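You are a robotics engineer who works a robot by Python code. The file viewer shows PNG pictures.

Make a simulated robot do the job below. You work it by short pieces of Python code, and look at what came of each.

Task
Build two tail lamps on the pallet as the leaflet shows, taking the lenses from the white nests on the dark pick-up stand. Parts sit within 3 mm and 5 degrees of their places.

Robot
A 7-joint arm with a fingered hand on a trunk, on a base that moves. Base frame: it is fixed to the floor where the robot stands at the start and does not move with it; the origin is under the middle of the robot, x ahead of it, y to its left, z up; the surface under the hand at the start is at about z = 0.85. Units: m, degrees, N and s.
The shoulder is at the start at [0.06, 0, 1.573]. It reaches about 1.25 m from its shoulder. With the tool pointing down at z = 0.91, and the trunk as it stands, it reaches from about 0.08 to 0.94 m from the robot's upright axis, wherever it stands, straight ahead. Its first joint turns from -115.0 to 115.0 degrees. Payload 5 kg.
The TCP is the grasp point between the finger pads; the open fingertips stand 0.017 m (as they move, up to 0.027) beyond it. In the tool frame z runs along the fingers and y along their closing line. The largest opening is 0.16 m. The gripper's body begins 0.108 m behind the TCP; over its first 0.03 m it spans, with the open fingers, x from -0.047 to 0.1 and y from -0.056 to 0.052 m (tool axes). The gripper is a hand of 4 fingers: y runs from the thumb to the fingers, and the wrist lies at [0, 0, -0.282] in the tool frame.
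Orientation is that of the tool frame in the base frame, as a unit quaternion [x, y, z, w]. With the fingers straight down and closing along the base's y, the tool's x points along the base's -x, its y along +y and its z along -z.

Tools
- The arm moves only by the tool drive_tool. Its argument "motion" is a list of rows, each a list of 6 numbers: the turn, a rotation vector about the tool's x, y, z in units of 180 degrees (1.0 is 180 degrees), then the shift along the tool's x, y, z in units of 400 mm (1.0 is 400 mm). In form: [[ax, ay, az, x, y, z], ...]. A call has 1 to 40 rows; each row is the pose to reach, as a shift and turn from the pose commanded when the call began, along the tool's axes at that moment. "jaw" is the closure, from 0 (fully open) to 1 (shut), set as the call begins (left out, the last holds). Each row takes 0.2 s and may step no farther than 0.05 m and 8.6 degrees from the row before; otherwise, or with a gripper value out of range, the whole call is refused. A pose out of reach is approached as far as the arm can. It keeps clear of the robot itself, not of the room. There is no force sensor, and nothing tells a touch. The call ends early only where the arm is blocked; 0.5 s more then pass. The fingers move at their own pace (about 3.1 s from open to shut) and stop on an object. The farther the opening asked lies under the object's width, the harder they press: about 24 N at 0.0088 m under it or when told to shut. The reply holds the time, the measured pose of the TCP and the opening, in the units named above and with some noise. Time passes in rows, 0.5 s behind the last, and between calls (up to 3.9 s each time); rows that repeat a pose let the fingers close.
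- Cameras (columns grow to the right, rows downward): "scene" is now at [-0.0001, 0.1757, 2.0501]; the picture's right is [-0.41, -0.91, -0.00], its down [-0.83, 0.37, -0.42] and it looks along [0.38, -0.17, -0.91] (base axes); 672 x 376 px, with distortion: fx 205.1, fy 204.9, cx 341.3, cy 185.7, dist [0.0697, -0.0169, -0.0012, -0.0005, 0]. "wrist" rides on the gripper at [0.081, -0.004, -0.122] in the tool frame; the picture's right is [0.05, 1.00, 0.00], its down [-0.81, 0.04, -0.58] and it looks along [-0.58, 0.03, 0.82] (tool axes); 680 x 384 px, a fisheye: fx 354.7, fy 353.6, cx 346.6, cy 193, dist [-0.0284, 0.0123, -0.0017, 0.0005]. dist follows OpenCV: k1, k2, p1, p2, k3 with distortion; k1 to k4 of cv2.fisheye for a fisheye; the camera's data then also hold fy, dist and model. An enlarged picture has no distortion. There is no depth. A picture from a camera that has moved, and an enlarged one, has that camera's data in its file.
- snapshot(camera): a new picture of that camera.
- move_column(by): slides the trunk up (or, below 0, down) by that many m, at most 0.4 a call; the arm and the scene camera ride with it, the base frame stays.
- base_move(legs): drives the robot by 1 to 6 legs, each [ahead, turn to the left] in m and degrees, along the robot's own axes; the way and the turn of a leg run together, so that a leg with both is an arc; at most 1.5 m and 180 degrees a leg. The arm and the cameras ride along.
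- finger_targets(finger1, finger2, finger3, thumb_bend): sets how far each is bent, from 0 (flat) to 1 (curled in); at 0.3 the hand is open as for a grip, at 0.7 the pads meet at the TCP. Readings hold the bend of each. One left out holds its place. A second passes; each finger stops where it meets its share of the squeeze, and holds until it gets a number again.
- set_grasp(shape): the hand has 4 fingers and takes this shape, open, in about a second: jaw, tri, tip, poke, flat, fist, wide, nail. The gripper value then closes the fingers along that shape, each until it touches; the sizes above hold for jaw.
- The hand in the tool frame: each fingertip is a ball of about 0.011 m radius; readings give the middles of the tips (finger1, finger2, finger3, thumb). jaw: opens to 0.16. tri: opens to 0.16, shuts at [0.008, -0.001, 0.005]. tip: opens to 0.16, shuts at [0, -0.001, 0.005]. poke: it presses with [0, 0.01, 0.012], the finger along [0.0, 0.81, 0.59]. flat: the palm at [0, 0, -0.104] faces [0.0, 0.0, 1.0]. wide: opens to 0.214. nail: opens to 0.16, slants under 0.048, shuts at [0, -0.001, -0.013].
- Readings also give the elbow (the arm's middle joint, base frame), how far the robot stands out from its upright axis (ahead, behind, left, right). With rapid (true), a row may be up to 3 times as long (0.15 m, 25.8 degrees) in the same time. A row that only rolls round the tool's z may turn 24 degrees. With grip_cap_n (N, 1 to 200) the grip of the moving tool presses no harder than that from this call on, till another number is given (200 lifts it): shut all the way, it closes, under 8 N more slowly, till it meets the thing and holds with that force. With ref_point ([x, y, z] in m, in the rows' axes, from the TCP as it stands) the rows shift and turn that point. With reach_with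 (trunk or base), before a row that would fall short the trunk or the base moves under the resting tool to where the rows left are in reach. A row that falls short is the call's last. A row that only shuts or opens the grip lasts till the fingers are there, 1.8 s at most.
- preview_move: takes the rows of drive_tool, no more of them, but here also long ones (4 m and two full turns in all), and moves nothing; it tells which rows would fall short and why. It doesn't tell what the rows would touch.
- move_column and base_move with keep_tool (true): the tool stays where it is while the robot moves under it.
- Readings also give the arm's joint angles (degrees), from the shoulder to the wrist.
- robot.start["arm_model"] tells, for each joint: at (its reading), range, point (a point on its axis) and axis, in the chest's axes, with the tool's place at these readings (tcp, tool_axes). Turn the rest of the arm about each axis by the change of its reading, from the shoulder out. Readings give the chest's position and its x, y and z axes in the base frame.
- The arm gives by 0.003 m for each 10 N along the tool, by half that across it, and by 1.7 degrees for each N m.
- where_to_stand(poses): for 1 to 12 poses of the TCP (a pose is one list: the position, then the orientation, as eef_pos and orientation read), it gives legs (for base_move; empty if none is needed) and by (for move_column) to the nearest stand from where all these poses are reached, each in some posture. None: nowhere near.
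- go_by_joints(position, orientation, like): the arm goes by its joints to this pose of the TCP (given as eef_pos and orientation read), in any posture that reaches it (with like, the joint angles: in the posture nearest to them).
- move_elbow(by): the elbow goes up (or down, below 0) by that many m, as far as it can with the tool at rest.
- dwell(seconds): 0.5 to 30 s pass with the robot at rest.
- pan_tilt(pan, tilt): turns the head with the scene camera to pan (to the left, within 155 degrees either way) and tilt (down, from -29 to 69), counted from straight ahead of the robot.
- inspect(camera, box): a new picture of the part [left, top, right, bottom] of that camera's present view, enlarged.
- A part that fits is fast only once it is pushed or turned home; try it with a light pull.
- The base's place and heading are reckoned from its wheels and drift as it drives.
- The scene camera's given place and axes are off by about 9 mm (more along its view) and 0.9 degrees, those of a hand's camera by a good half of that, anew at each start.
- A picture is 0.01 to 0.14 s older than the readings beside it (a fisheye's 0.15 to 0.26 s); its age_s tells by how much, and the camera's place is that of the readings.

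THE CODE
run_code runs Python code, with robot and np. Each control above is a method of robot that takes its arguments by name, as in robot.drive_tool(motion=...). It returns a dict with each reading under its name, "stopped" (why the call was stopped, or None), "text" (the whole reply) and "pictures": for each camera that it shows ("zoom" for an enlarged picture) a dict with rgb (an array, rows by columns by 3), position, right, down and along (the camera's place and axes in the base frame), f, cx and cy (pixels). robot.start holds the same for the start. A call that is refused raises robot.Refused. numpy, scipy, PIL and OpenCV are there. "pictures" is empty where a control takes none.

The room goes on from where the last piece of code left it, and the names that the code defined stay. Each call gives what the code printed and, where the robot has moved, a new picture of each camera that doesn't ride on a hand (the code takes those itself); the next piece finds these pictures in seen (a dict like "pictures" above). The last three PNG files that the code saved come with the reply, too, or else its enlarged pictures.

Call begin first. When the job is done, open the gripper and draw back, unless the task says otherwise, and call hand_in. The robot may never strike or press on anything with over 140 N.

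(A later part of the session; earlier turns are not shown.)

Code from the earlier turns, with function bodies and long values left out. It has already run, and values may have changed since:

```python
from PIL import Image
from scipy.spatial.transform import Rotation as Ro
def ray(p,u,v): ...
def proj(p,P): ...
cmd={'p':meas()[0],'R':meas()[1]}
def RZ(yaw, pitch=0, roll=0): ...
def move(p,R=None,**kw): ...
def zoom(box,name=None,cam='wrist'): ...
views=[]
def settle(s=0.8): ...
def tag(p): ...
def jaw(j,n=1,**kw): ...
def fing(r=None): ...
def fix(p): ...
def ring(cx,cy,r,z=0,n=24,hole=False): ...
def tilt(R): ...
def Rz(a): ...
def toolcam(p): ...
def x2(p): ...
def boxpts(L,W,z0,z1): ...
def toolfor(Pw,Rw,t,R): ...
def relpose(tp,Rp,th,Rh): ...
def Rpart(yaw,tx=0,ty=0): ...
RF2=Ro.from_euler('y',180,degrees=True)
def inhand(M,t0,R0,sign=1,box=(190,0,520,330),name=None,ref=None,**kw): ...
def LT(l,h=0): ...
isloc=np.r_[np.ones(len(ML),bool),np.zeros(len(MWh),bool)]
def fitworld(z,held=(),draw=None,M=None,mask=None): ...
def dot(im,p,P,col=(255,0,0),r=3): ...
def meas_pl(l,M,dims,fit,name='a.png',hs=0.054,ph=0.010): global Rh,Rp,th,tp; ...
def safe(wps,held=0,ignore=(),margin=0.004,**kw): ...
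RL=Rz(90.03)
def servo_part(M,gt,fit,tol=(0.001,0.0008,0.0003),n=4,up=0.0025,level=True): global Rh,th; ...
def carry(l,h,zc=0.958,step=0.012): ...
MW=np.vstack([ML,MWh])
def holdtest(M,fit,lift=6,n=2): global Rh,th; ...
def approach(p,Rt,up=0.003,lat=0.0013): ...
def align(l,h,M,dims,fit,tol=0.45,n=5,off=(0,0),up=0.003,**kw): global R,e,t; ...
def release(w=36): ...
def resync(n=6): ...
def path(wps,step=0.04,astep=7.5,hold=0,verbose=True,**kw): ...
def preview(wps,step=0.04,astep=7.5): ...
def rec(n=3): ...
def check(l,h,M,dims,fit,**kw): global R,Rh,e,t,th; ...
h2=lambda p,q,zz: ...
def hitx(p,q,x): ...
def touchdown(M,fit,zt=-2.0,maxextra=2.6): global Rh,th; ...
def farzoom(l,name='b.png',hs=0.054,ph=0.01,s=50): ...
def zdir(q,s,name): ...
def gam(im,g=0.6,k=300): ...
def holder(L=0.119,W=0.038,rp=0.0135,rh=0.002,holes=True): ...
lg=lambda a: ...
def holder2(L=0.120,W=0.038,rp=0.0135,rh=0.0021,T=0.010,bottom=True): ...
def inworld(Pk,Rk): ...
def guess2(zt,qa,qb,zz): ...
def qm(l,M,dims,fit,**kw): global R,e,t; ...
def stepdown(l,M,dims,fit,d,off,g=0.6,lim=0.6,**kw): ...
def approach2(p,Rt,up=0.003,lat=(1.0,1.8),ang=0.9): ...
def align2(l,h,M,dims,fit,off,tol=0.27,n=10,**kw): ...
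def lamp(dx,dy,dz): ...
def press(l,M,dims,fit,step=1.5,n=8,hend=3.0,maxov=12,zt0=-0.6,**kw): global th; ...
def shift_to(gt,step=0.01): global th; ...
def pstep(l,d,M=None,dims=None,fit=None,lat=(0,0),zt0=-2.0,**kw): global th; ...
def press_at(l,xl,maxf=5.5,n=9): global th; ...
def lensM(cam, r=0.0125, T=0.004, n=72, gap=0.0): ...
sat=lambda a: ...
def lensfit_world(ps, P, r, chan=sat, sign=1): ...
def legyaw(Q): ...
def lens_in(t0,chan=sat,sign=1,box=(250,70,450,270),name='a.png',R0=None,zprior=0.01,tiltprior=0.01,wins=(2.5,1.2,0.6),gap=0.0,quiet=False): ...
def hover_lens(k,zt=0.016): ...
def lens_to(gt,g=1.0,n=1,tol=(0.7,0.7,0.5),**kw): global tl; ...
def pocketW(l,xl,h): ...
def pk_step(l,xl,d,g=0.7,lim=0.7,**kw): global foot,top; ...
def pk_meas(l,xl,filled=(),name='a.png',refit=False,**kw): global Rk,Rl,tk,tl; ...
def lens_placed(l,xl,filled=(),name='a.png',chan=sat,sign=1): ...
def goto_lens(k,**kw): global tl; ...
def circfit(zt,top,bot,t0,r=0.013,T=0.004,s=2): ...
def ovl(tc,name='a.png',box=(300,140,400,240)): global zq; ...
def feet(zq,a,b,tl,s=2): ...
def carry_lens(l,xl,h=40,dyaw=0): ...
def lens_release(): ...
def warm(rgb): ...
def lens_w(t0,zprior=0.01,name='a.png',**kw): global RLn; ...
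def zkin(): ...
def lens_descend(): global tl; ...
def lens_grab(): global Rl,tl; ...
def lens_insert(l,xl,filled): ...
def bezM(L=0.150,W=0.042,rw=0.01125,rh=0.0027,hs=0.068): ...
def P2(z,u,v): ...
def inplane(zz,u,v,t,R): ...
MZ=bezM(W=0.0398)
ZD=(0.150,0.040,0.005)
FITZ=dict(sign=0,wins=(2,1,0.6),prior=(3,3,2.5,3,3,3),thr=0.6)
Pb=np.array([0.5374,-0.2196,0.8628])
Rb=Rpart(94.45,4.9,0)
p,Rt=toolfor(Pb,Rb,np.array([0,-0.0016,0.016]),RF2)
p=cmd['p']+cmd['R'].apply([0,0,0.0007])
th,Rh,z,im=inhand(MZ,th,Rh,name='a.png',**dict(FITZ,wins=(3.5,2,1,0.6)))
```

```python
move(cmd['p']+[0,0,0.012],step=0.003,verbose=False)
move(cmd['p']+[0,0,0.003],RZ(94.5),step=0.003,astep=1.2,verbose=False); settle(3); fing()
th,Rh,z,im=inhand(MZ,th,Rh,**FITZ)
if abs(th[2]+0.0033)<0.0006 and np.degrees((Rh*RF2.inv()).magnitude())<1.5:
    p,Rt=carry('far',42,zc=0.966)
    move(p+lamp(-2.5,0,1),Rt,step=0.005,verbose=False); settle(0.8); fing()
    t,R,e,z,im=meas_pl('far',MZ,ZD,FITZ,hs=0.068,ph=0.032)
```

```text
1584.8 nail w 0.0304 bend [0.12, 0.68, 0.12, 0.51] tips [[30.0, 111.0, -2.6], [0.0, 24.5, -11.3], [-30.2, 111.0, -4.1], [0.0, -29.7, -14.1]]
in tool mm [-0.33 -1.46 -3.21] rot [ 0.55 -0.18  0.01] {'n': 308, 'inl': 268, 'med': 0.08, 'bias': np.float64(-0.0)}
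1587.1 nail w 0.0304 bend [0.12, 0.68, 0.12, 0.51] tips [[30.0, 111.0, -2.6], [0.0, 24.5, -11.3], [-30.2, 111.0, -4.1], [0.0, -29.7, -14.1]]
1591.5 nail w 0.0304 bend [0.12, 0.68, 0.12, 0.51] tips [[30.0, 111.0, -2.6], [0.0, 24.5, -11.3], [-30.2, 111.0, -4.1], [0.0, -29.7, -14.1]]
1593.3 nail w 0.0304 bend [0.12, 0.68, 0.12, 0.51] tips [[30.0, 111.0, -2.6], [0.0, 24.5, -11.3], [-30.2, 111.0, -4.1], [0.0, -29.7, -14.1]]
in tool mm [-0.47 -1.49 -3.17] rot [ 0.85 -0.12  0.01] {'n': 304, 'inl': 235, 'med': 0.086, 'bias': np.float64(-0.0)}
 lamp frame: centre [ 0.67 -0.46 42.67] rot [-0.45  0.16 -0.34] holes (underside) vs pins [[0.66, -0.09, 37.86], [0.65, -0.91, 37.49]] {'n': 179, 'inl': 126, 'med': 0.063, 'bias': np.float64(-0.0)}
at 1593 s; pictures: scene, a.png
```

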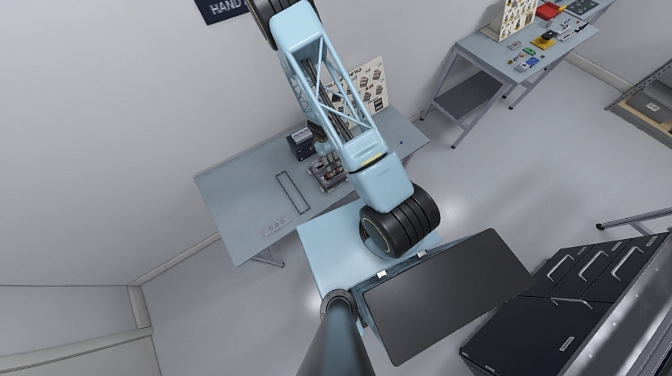

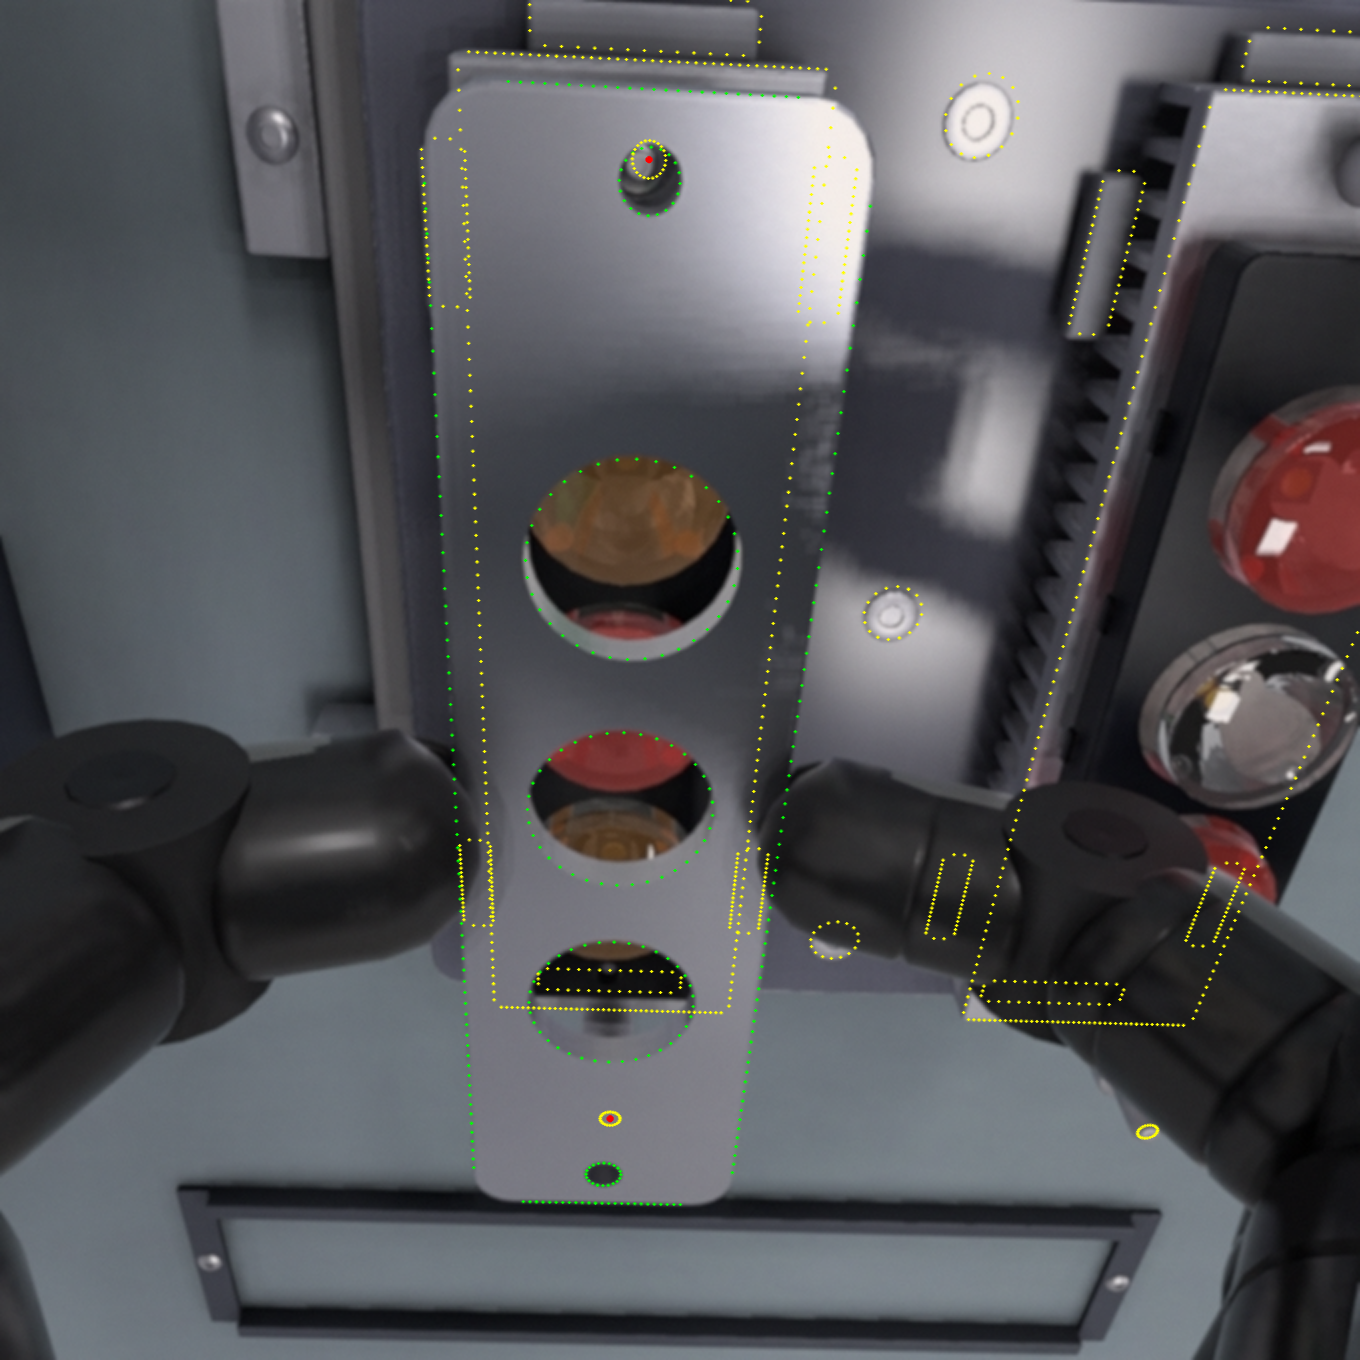

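```python
pover=cmd['p'].copy()
move(pover+[0,0,0.008],verbose=False); move(pover+lamp(0,47,8),step=0.008,verbose=False); settle(0.8)
z=fix(tag(zoom((150,0,520,370)))); im=x2(z)
tp,Rp,info=fitworld(z,[Rh.apply(boxpts(.15,.04,0,-.005))+th],[im]); print(info)
Image.fromarray(im).save('a.png'); zside=z
zt=toolcam(z); zz=[]
for s,nm in((-1,'b.png'),(1,'c.png')):
    P=Rp.apply(RL.apply([s*0.068,0,0.024])+LT('far'))+tp
    u,v=proj(toolcam(views[0]),P)[0]; q=toolcam(fix(tag(zoom([u-32,max(0,v-32),u+32,max(0,v-32)+64])))); i2=x2(q)
    for r,h in((0.0045,0.020),(0.0025,0.031),(0.0015,0.032)): dot(i2,q,Rp.apply(RL.apply(ring(s*0.068,0,r,h,24)[:,:3])+LT('far'))+tp,(255,0,0),2)
    Image.fromarray(i2).save(nm); zz.append(q)
print(MW.shape,isloc.sum(),np.unique(MW[:,2].round(4),return_counts=True))
```

```text
{'n': 136, 'inl': 75, 'med': 0.179, 'bias': np.float64(-0.0)}
(1056, 6) 496 (array([-0.0045,  0.    ,  0.0116,  0.0436]), array([ 48, 448, 464,  96]))
at 1596 s; pictures: scene, a.png, b.png, c.png
```

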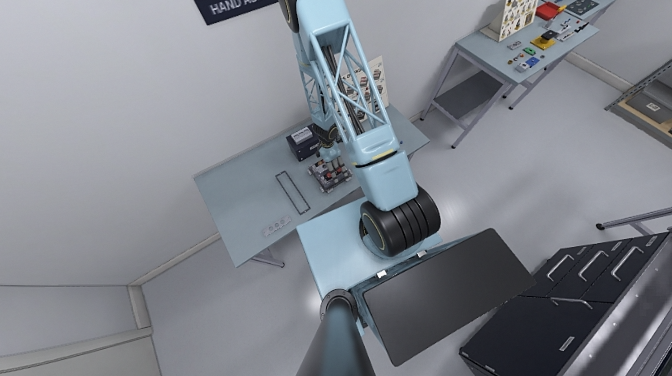

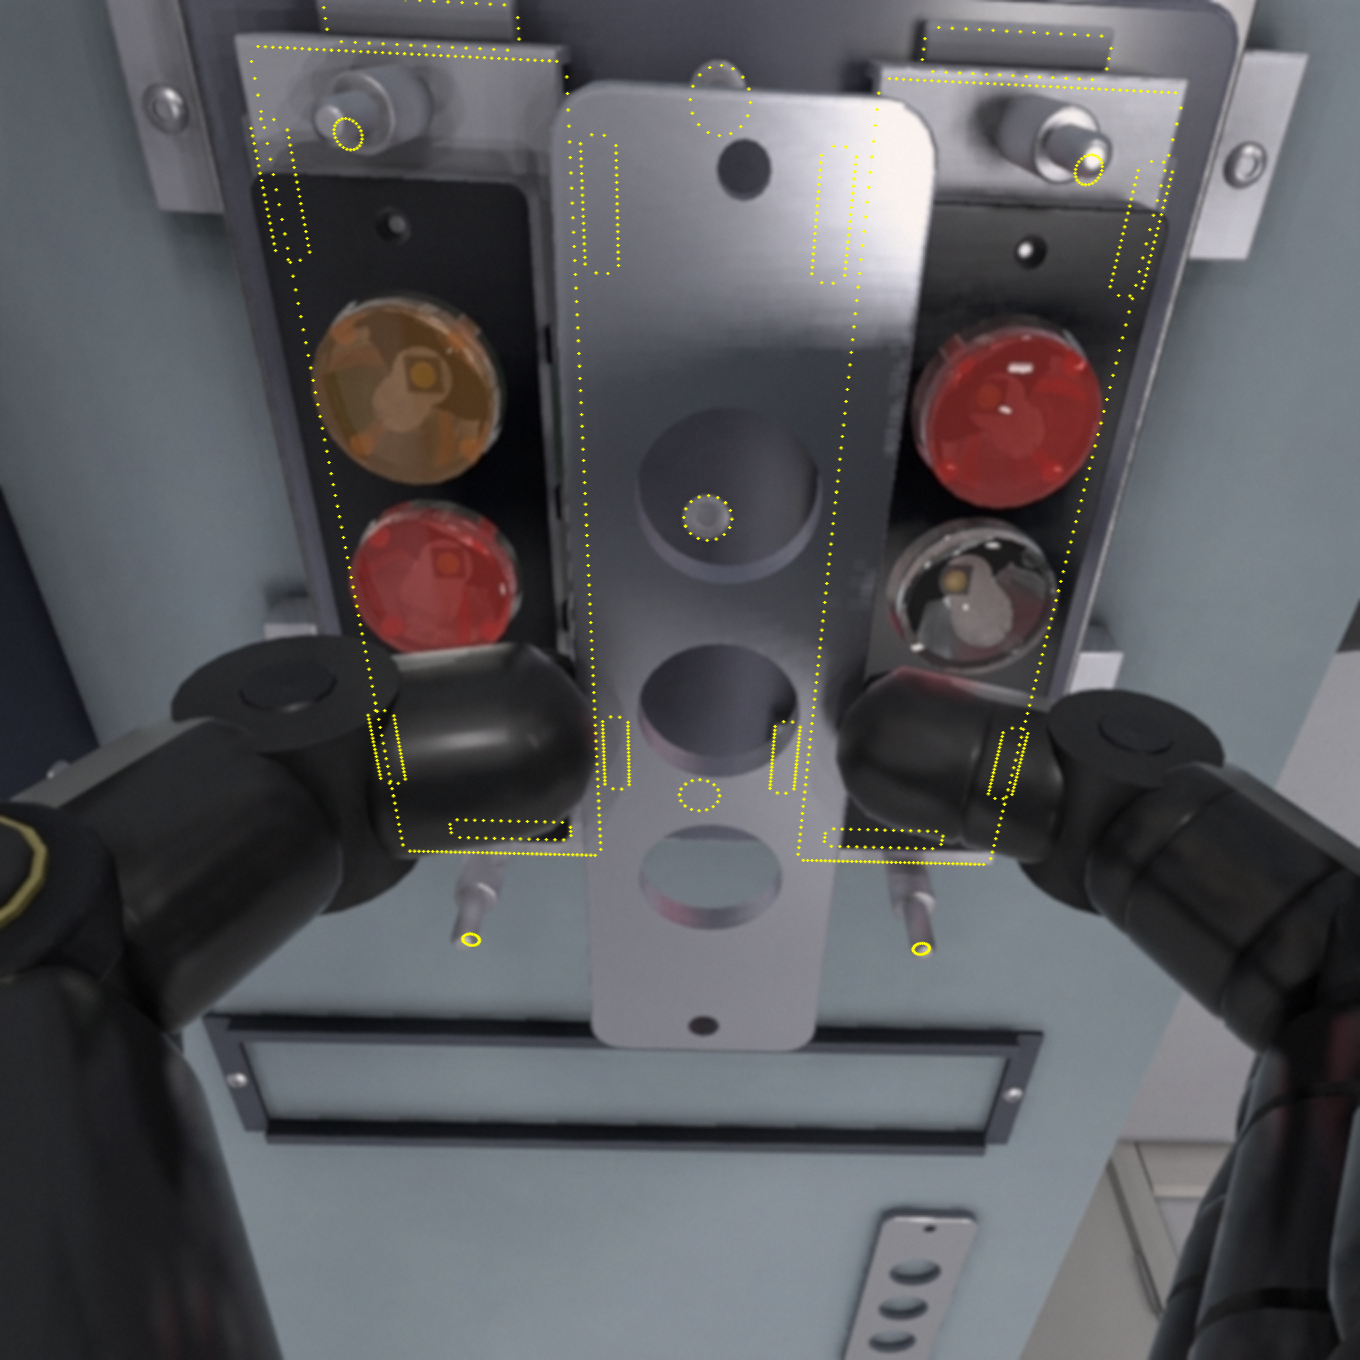

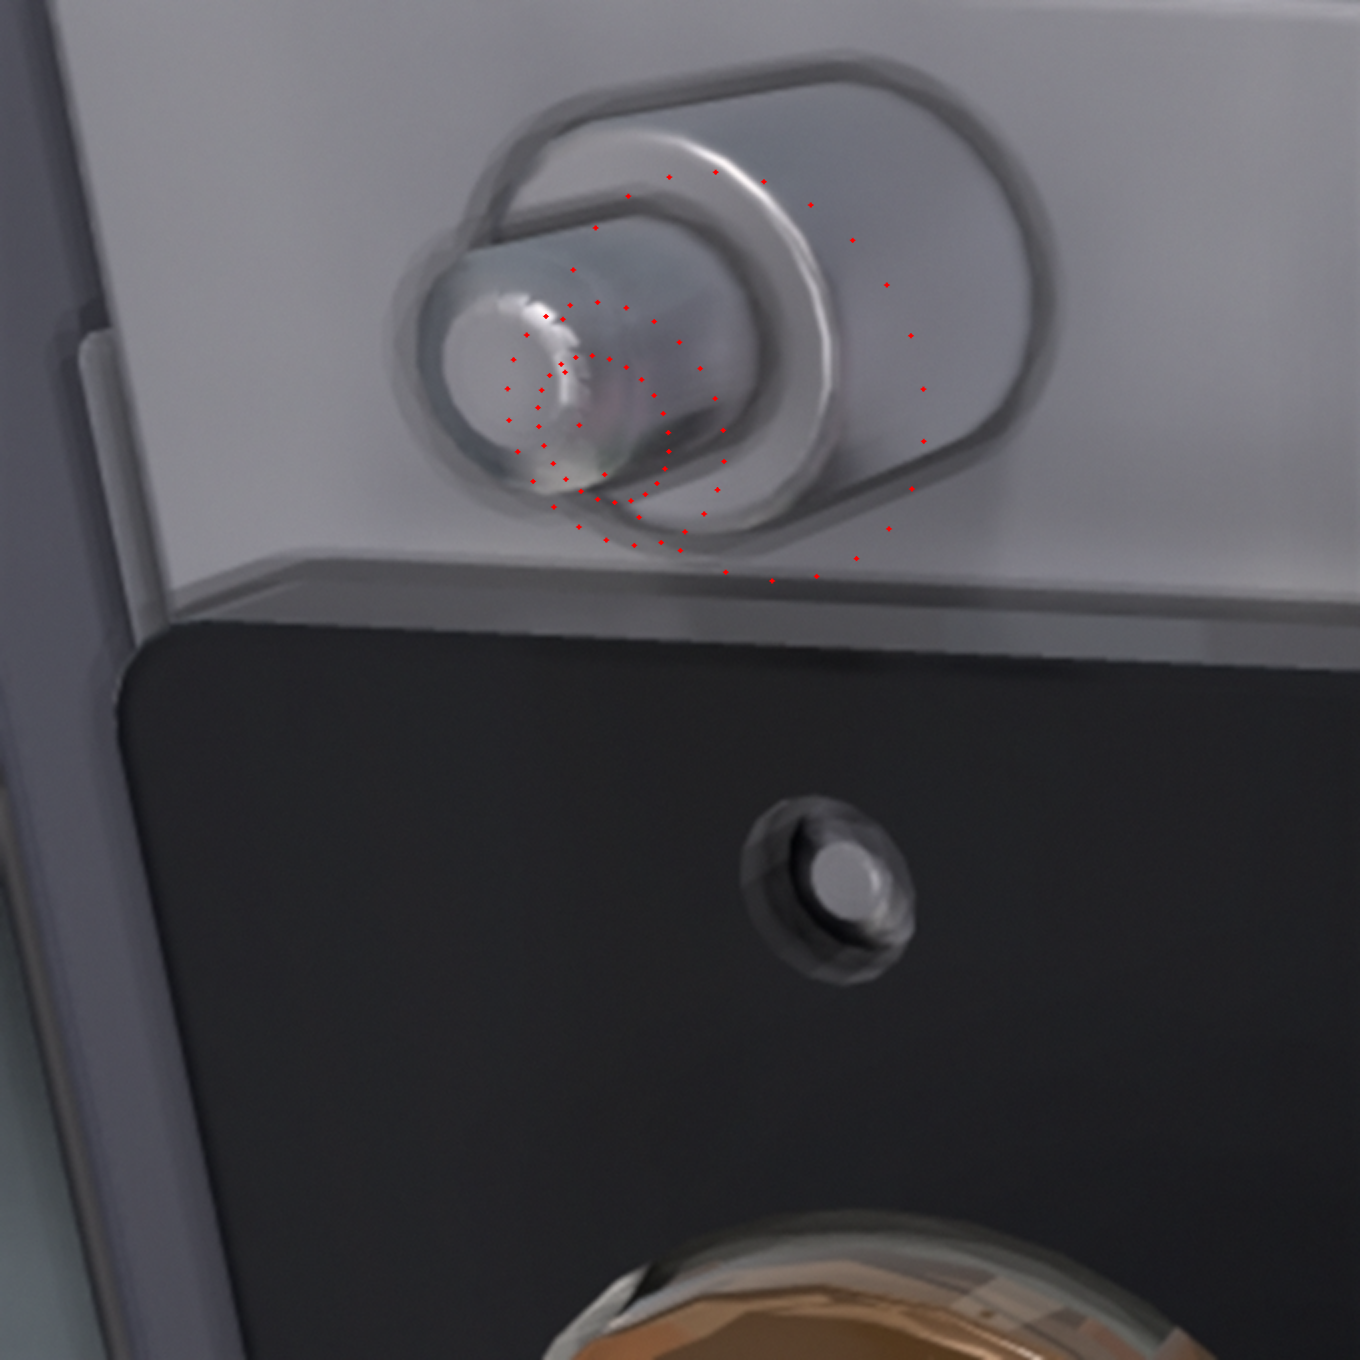

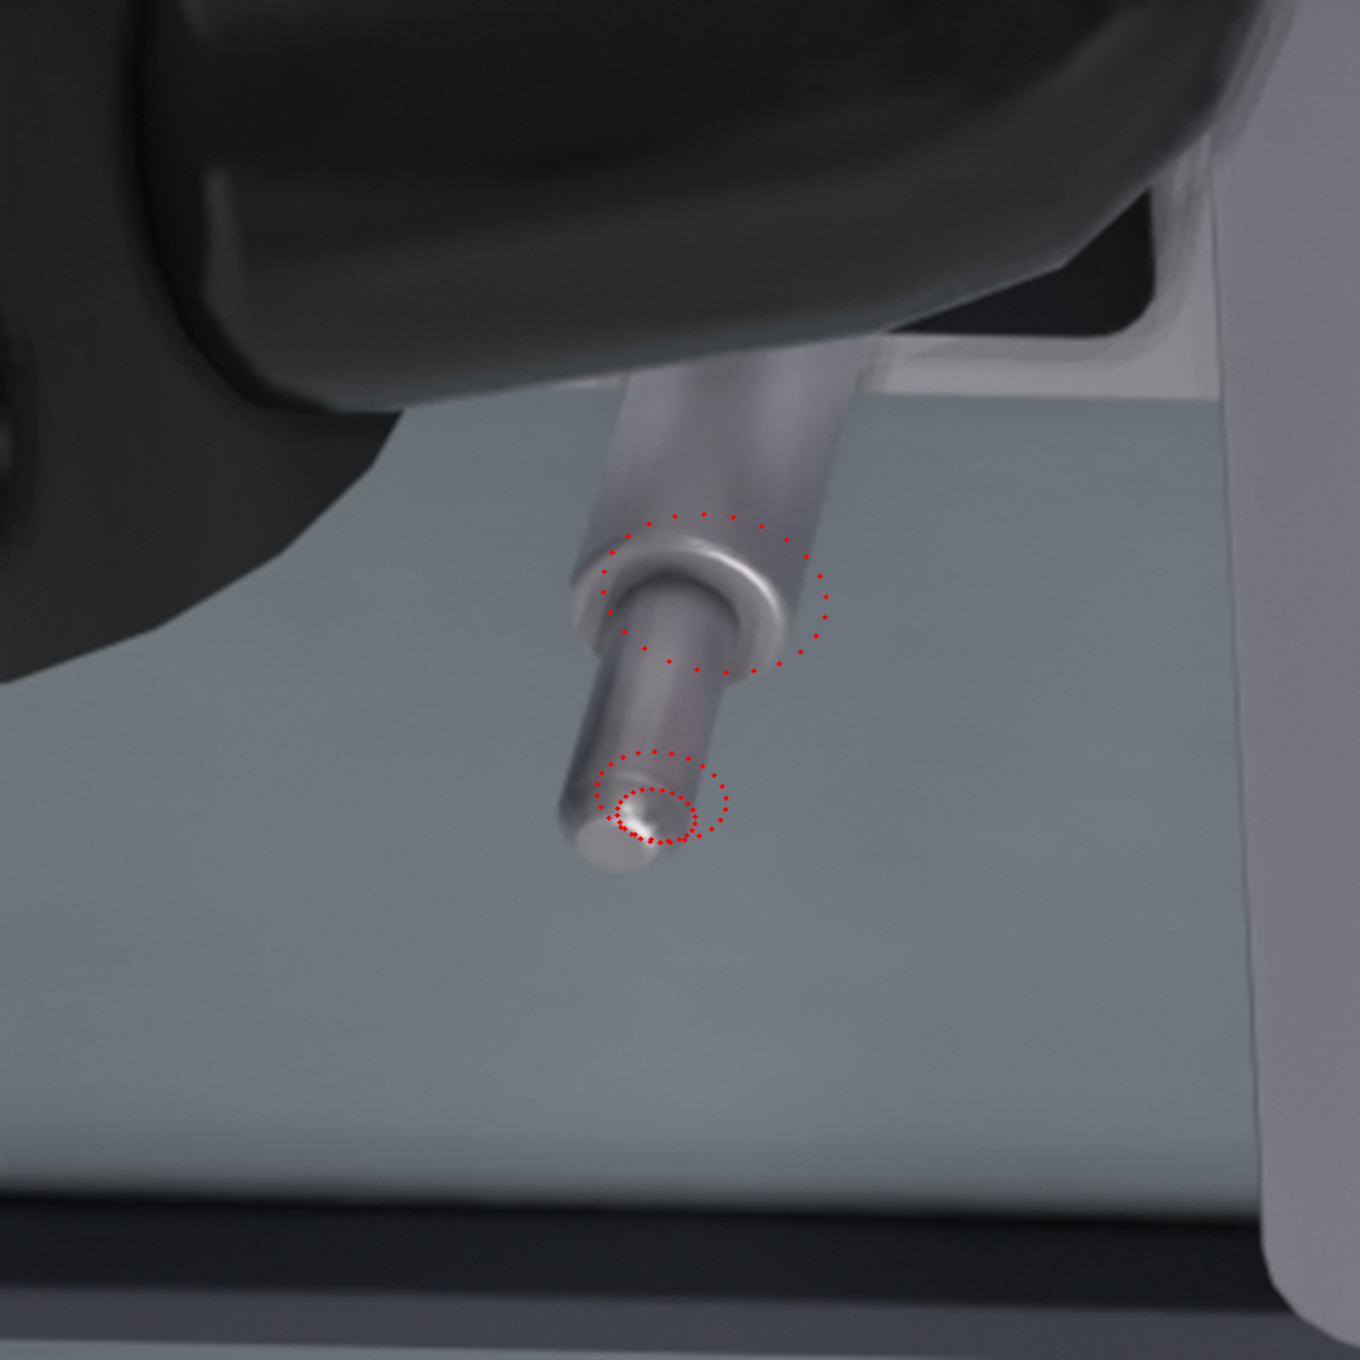

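```python
move(pover+lamp(-34,-0.5,8),step=0.008,verbose=False); approach2(pover+lamp(-34,-0.5,0),Rz(0.3)*cmd['R'])
th,Rh,z,im=inhand(MZ,th,Rh,**FITZ)
tp,Rp,info=fitworld(z,[Rh.apply(boxpts(.15,.04,0,-.005))+th],[im]); print(info); Image.fromarray(im).save('a.png'); zs34=z
def postzoom(l,s,nm,h=0.03,sz=40):
    P=Rp.apply(RL.apply([s*0.068,0,h])+LT(l))+tp
    u,v=proj(toolcam(views[0]),P)[0]; v0=min(max(0,v-sz/2),384-sz); q=toolcam(fix(tag(zoom([u-sz/2,v0,u+sz/2,v0+sz])))); i2=q['rgb'].copy()
    dot(i2,q,Rp.apply(RL.apply(ring(s*0.068,0,0.0014,0.032,12)[:,:3])+LT(l))+tp,(255,0,0),1)
    return q,i2
q1,i1=postzoom('far',-1,None); q2,i2=postzoom('far',1,None)
Image.fromarray(np.hstack([i1,i2])).save('b.png')
```

```text
in tool mm [-0.41 -1.45 -3.1 ] rot [ 0.74 -0.03  0.02] {'n': 294, 'inl': 227, 'med': 0.096, 'bias': np.float64(-0.0)}
{'n': 205, 'inl': 125, 'med': 0.153, 'bias': np.float64(-0.0)}
at 1601 s; pictures: scene, a.png, b.png
```

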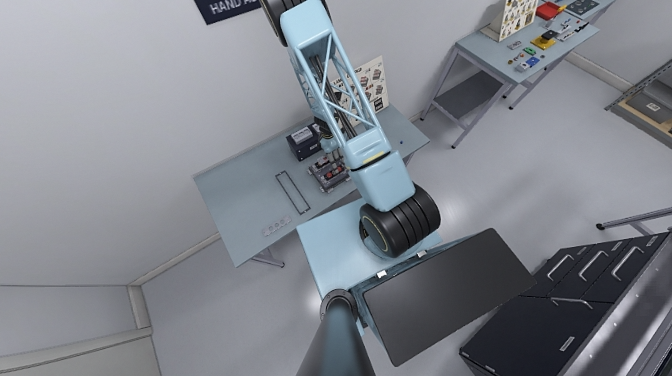

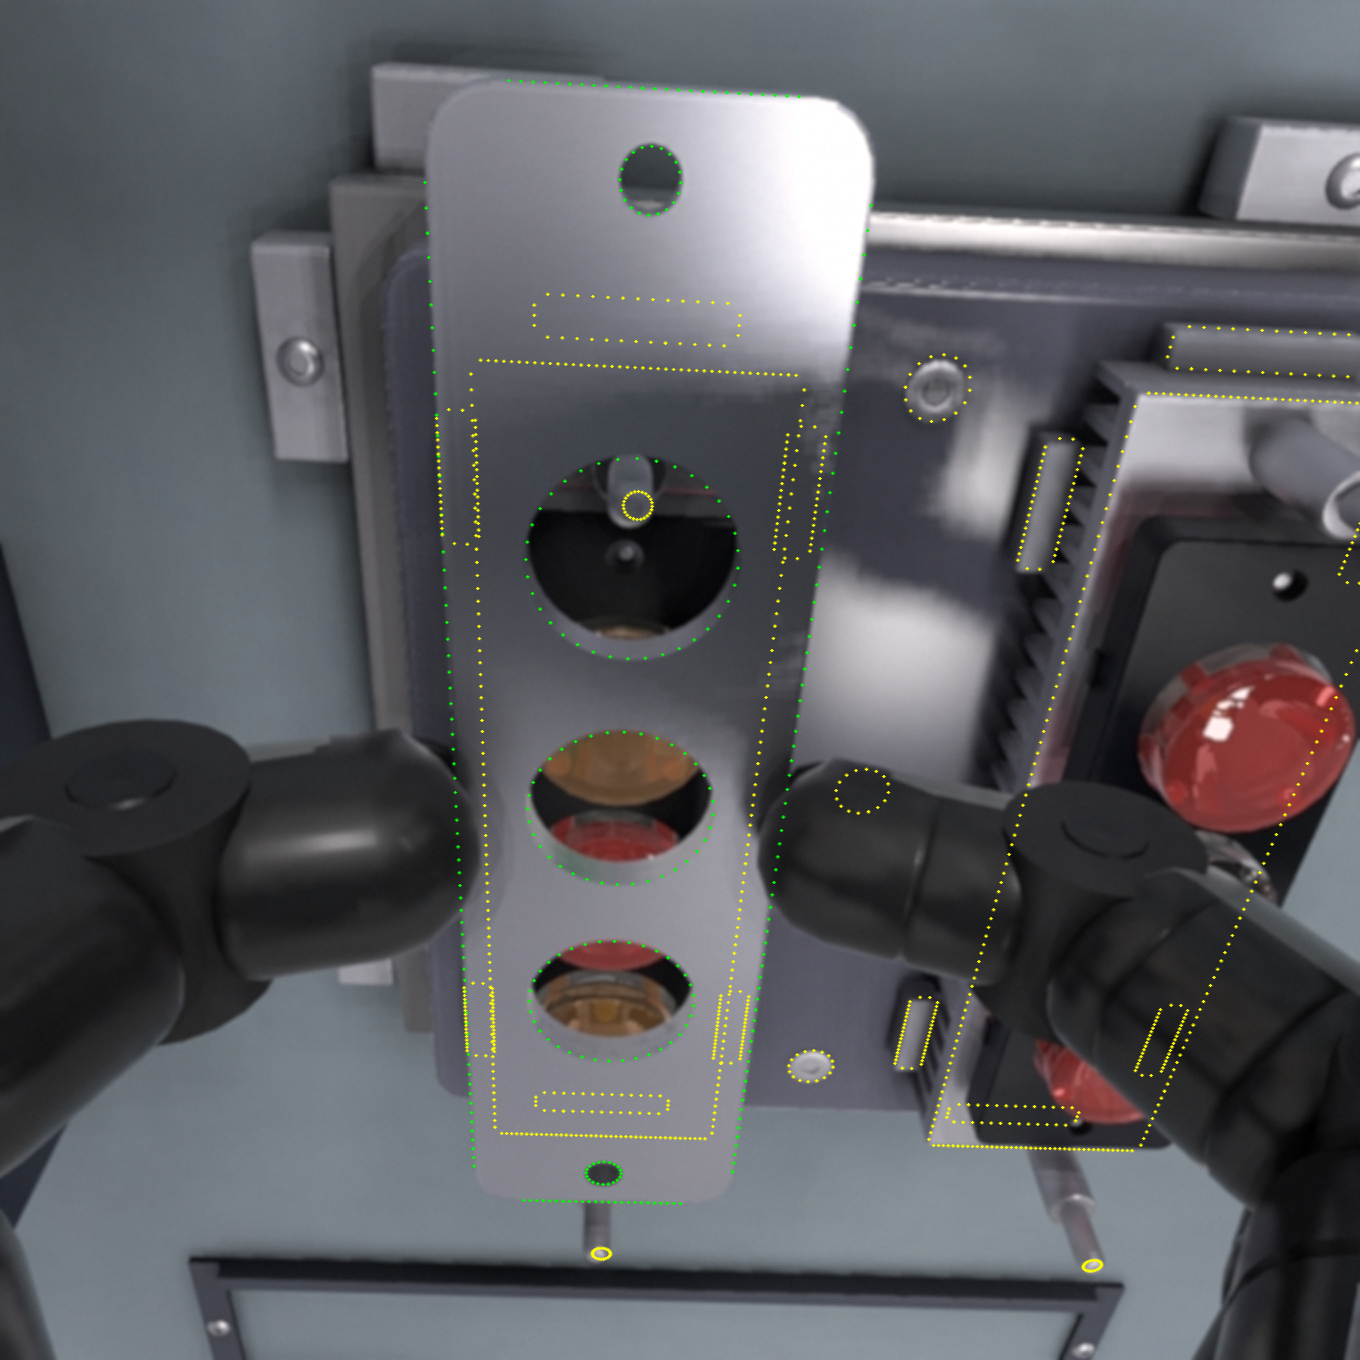

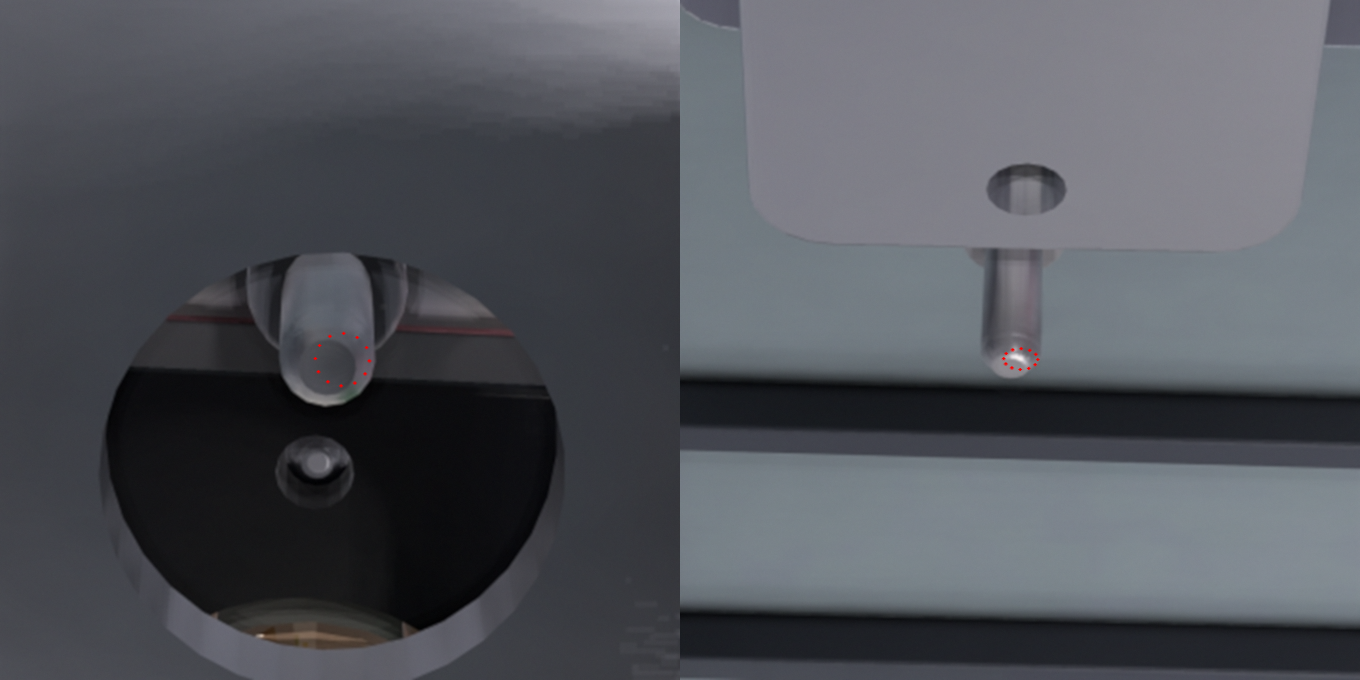

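```python
def postoff(q,u,v,l,s,h=0.032):
    n=Rp.apply([0,0,1]); O=Rp.apply(LT(l,h*1000))+tp; d=ray(q,u,v); o=np.array(q['position']); P=o+d*((O-o)@n)/(d@n)
    return (RL.inv().apply(Rp.inv().apply(P-tp)-LT(l))*1000-[s*68,0,0]).round(2),P
for h in(0.032,0.0325,0.033):
    o1,P1=postoff(q1,328,368,'far',-1,h); o2,P2_=postoff(q2,331,367,'far',1,h); print(o1,o2,np.linalg.norm(P1-P2_))
print('in bezel frame',(Rh.inv().apply(P1-th)*1000).round(2),(Rh.inv().apply(P2_-th)*1000).round(2))
t,R=relpose(tp,Rp,th,Rh); print(RL.inv().apply(t-LT('far'))*1000,np.degrees((RL.inv()*R).as_rotvec()))
```

```text
[ 0.5 -0.7 32. ] [ 1.16 -0.73 32.  ] 0.13665750230864257
[ 0.32 -0.71 32.5 ] [ 0.44 -0.74 32.5 ] 0.13612167630277922
[ 0.13 -0.72 33.  ] [-0.28 -0.74 33.  ] 0.13558585029691592
in bezel frame [-34.81  -0.17  -8.36] [100.77  -0.24  -7.74]
[-33.0199  -0.4911  41.1996] [-0.318   0.2607  0.0174]
at 1601 s; pictures: none, as the robot has not moved
```

```python
OFF=np.array([0.35,-0.72])
move(cmd['p']+lamp(33.3,-0.2,0),step=0.006,verbose=False); settle(0.6)
KW=dict(hs=0.068,ph=0.0325)
z,im=qm('far',MZ,ZD,FITZ,**KW)
def holezoom(nm='b.png'):
    out=[]
    for P,sz in((Rh.apply([-0.068,0,-0.002])+th,30),(Rh.apply([0.034,0,-0.002])+th,50)):
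        u,v=proj(toolcam(views[0]),P)[0]; v0=min(max(0,v-sz/2),384-sz); q=toolcam(fix(tag(zoom([u-sz/2,v0,u+sz/2,v0+sz])))); i2=gam(q['rgb'],0.7,330)
        for h in (0.005,0.0075,0.01):
            dot(i2,q,Rh.apply([-0.068,0,-h])+th,(255,0,0),2)
        dot(i2,q,Rh.apply(ring(-0.068,0,0.00272,-0.005,24)[:,:3])+th,(0,255,0),1)
        for h in np.arange(0.015,0.045,0.003): dot(i2,q,Rh.apply([[0.068,s*0.0045,-h] for s in(-1,1)])+th,(255,0,0),1)
        out.append(i2)
    Image.fromarray(np.hstack(out)).save(nm)
holezoom()
```

```text
x -0.00 y -1.09,-0.78  under 36.82,36.54 rot -0.59 0.12 0.13 | in tool [-0.5  -1.46 -3.03] [ 0.9 -0.2  0. ]
at 1603 s; pictures: scene, a.png, b.png
```

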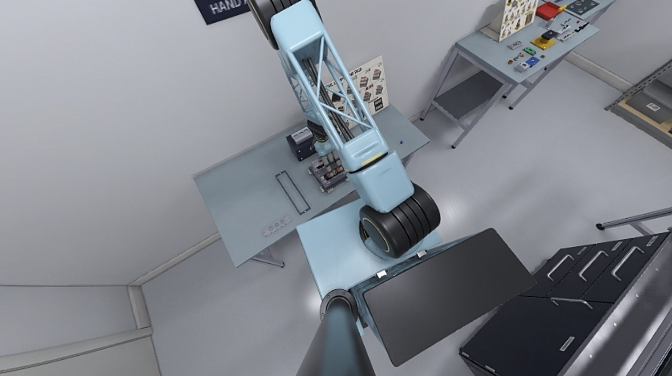

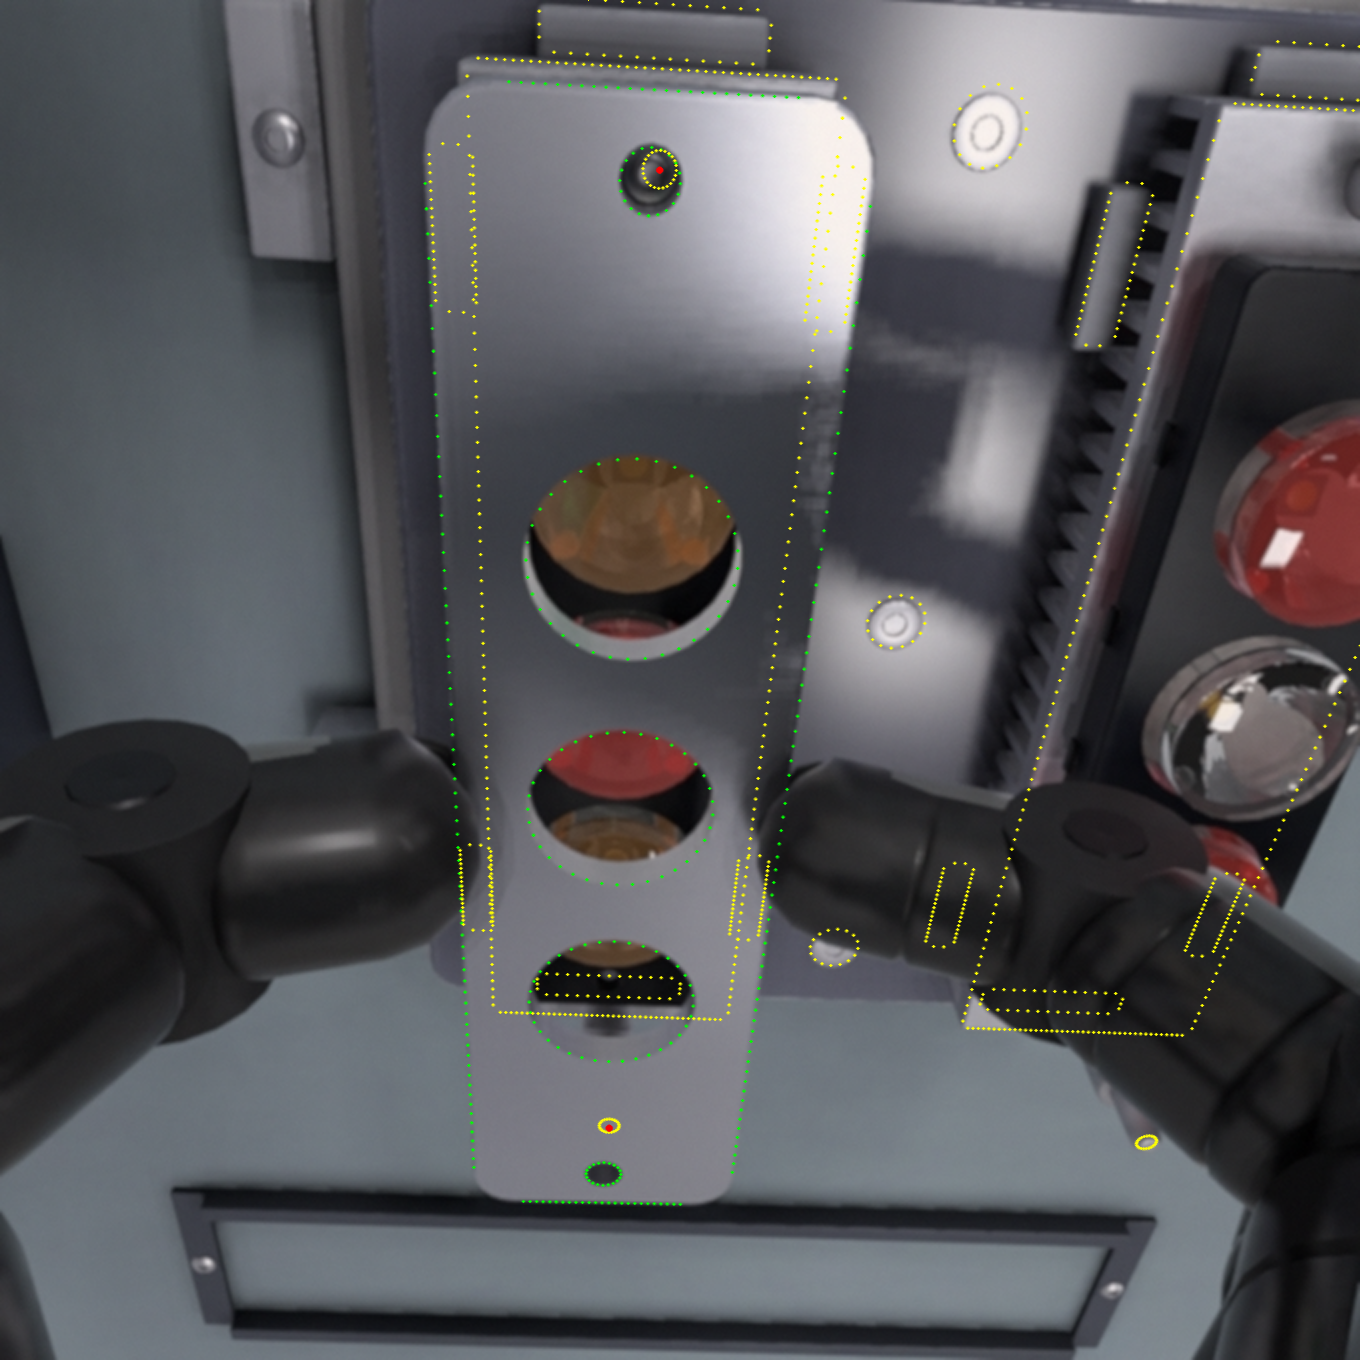

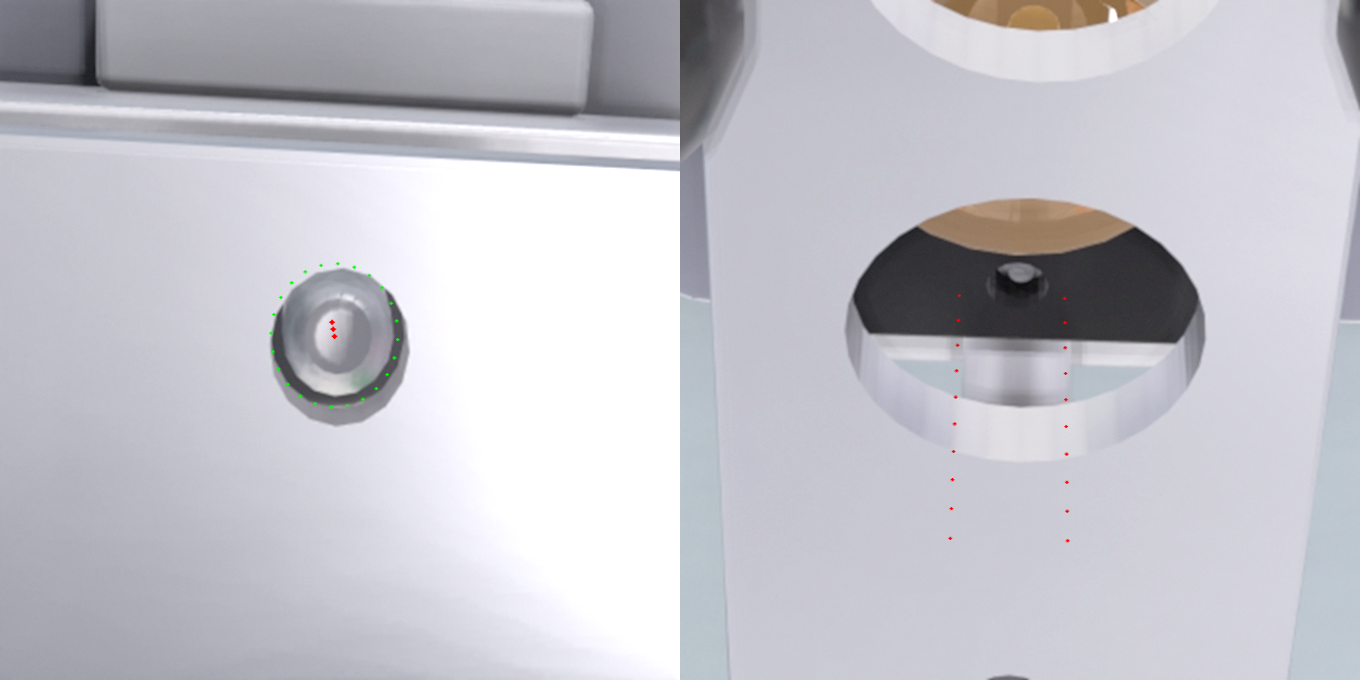

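```python
OFF=np.array([0.42,-0.68])
z,im=stepdown('far',MZ,ZD,FITZ,2.8,OFF,g=0.7,**KW)
print(e.round(2).tolist())
holezoom()
```

```text
c 0.29 0.18  x 0.82 y -0.35,-0.00  under 34.28,33.82 rot -0.46 0.19 0.15 | in tool [-0.44 -1.49 -3.16] [ 0.9 -0.1  0. ]
[[0.82, -0.35, 34.28], [0.82, -0.0, 33.82]]
at 1604 s; pictures: scene, a.png, b.png
```

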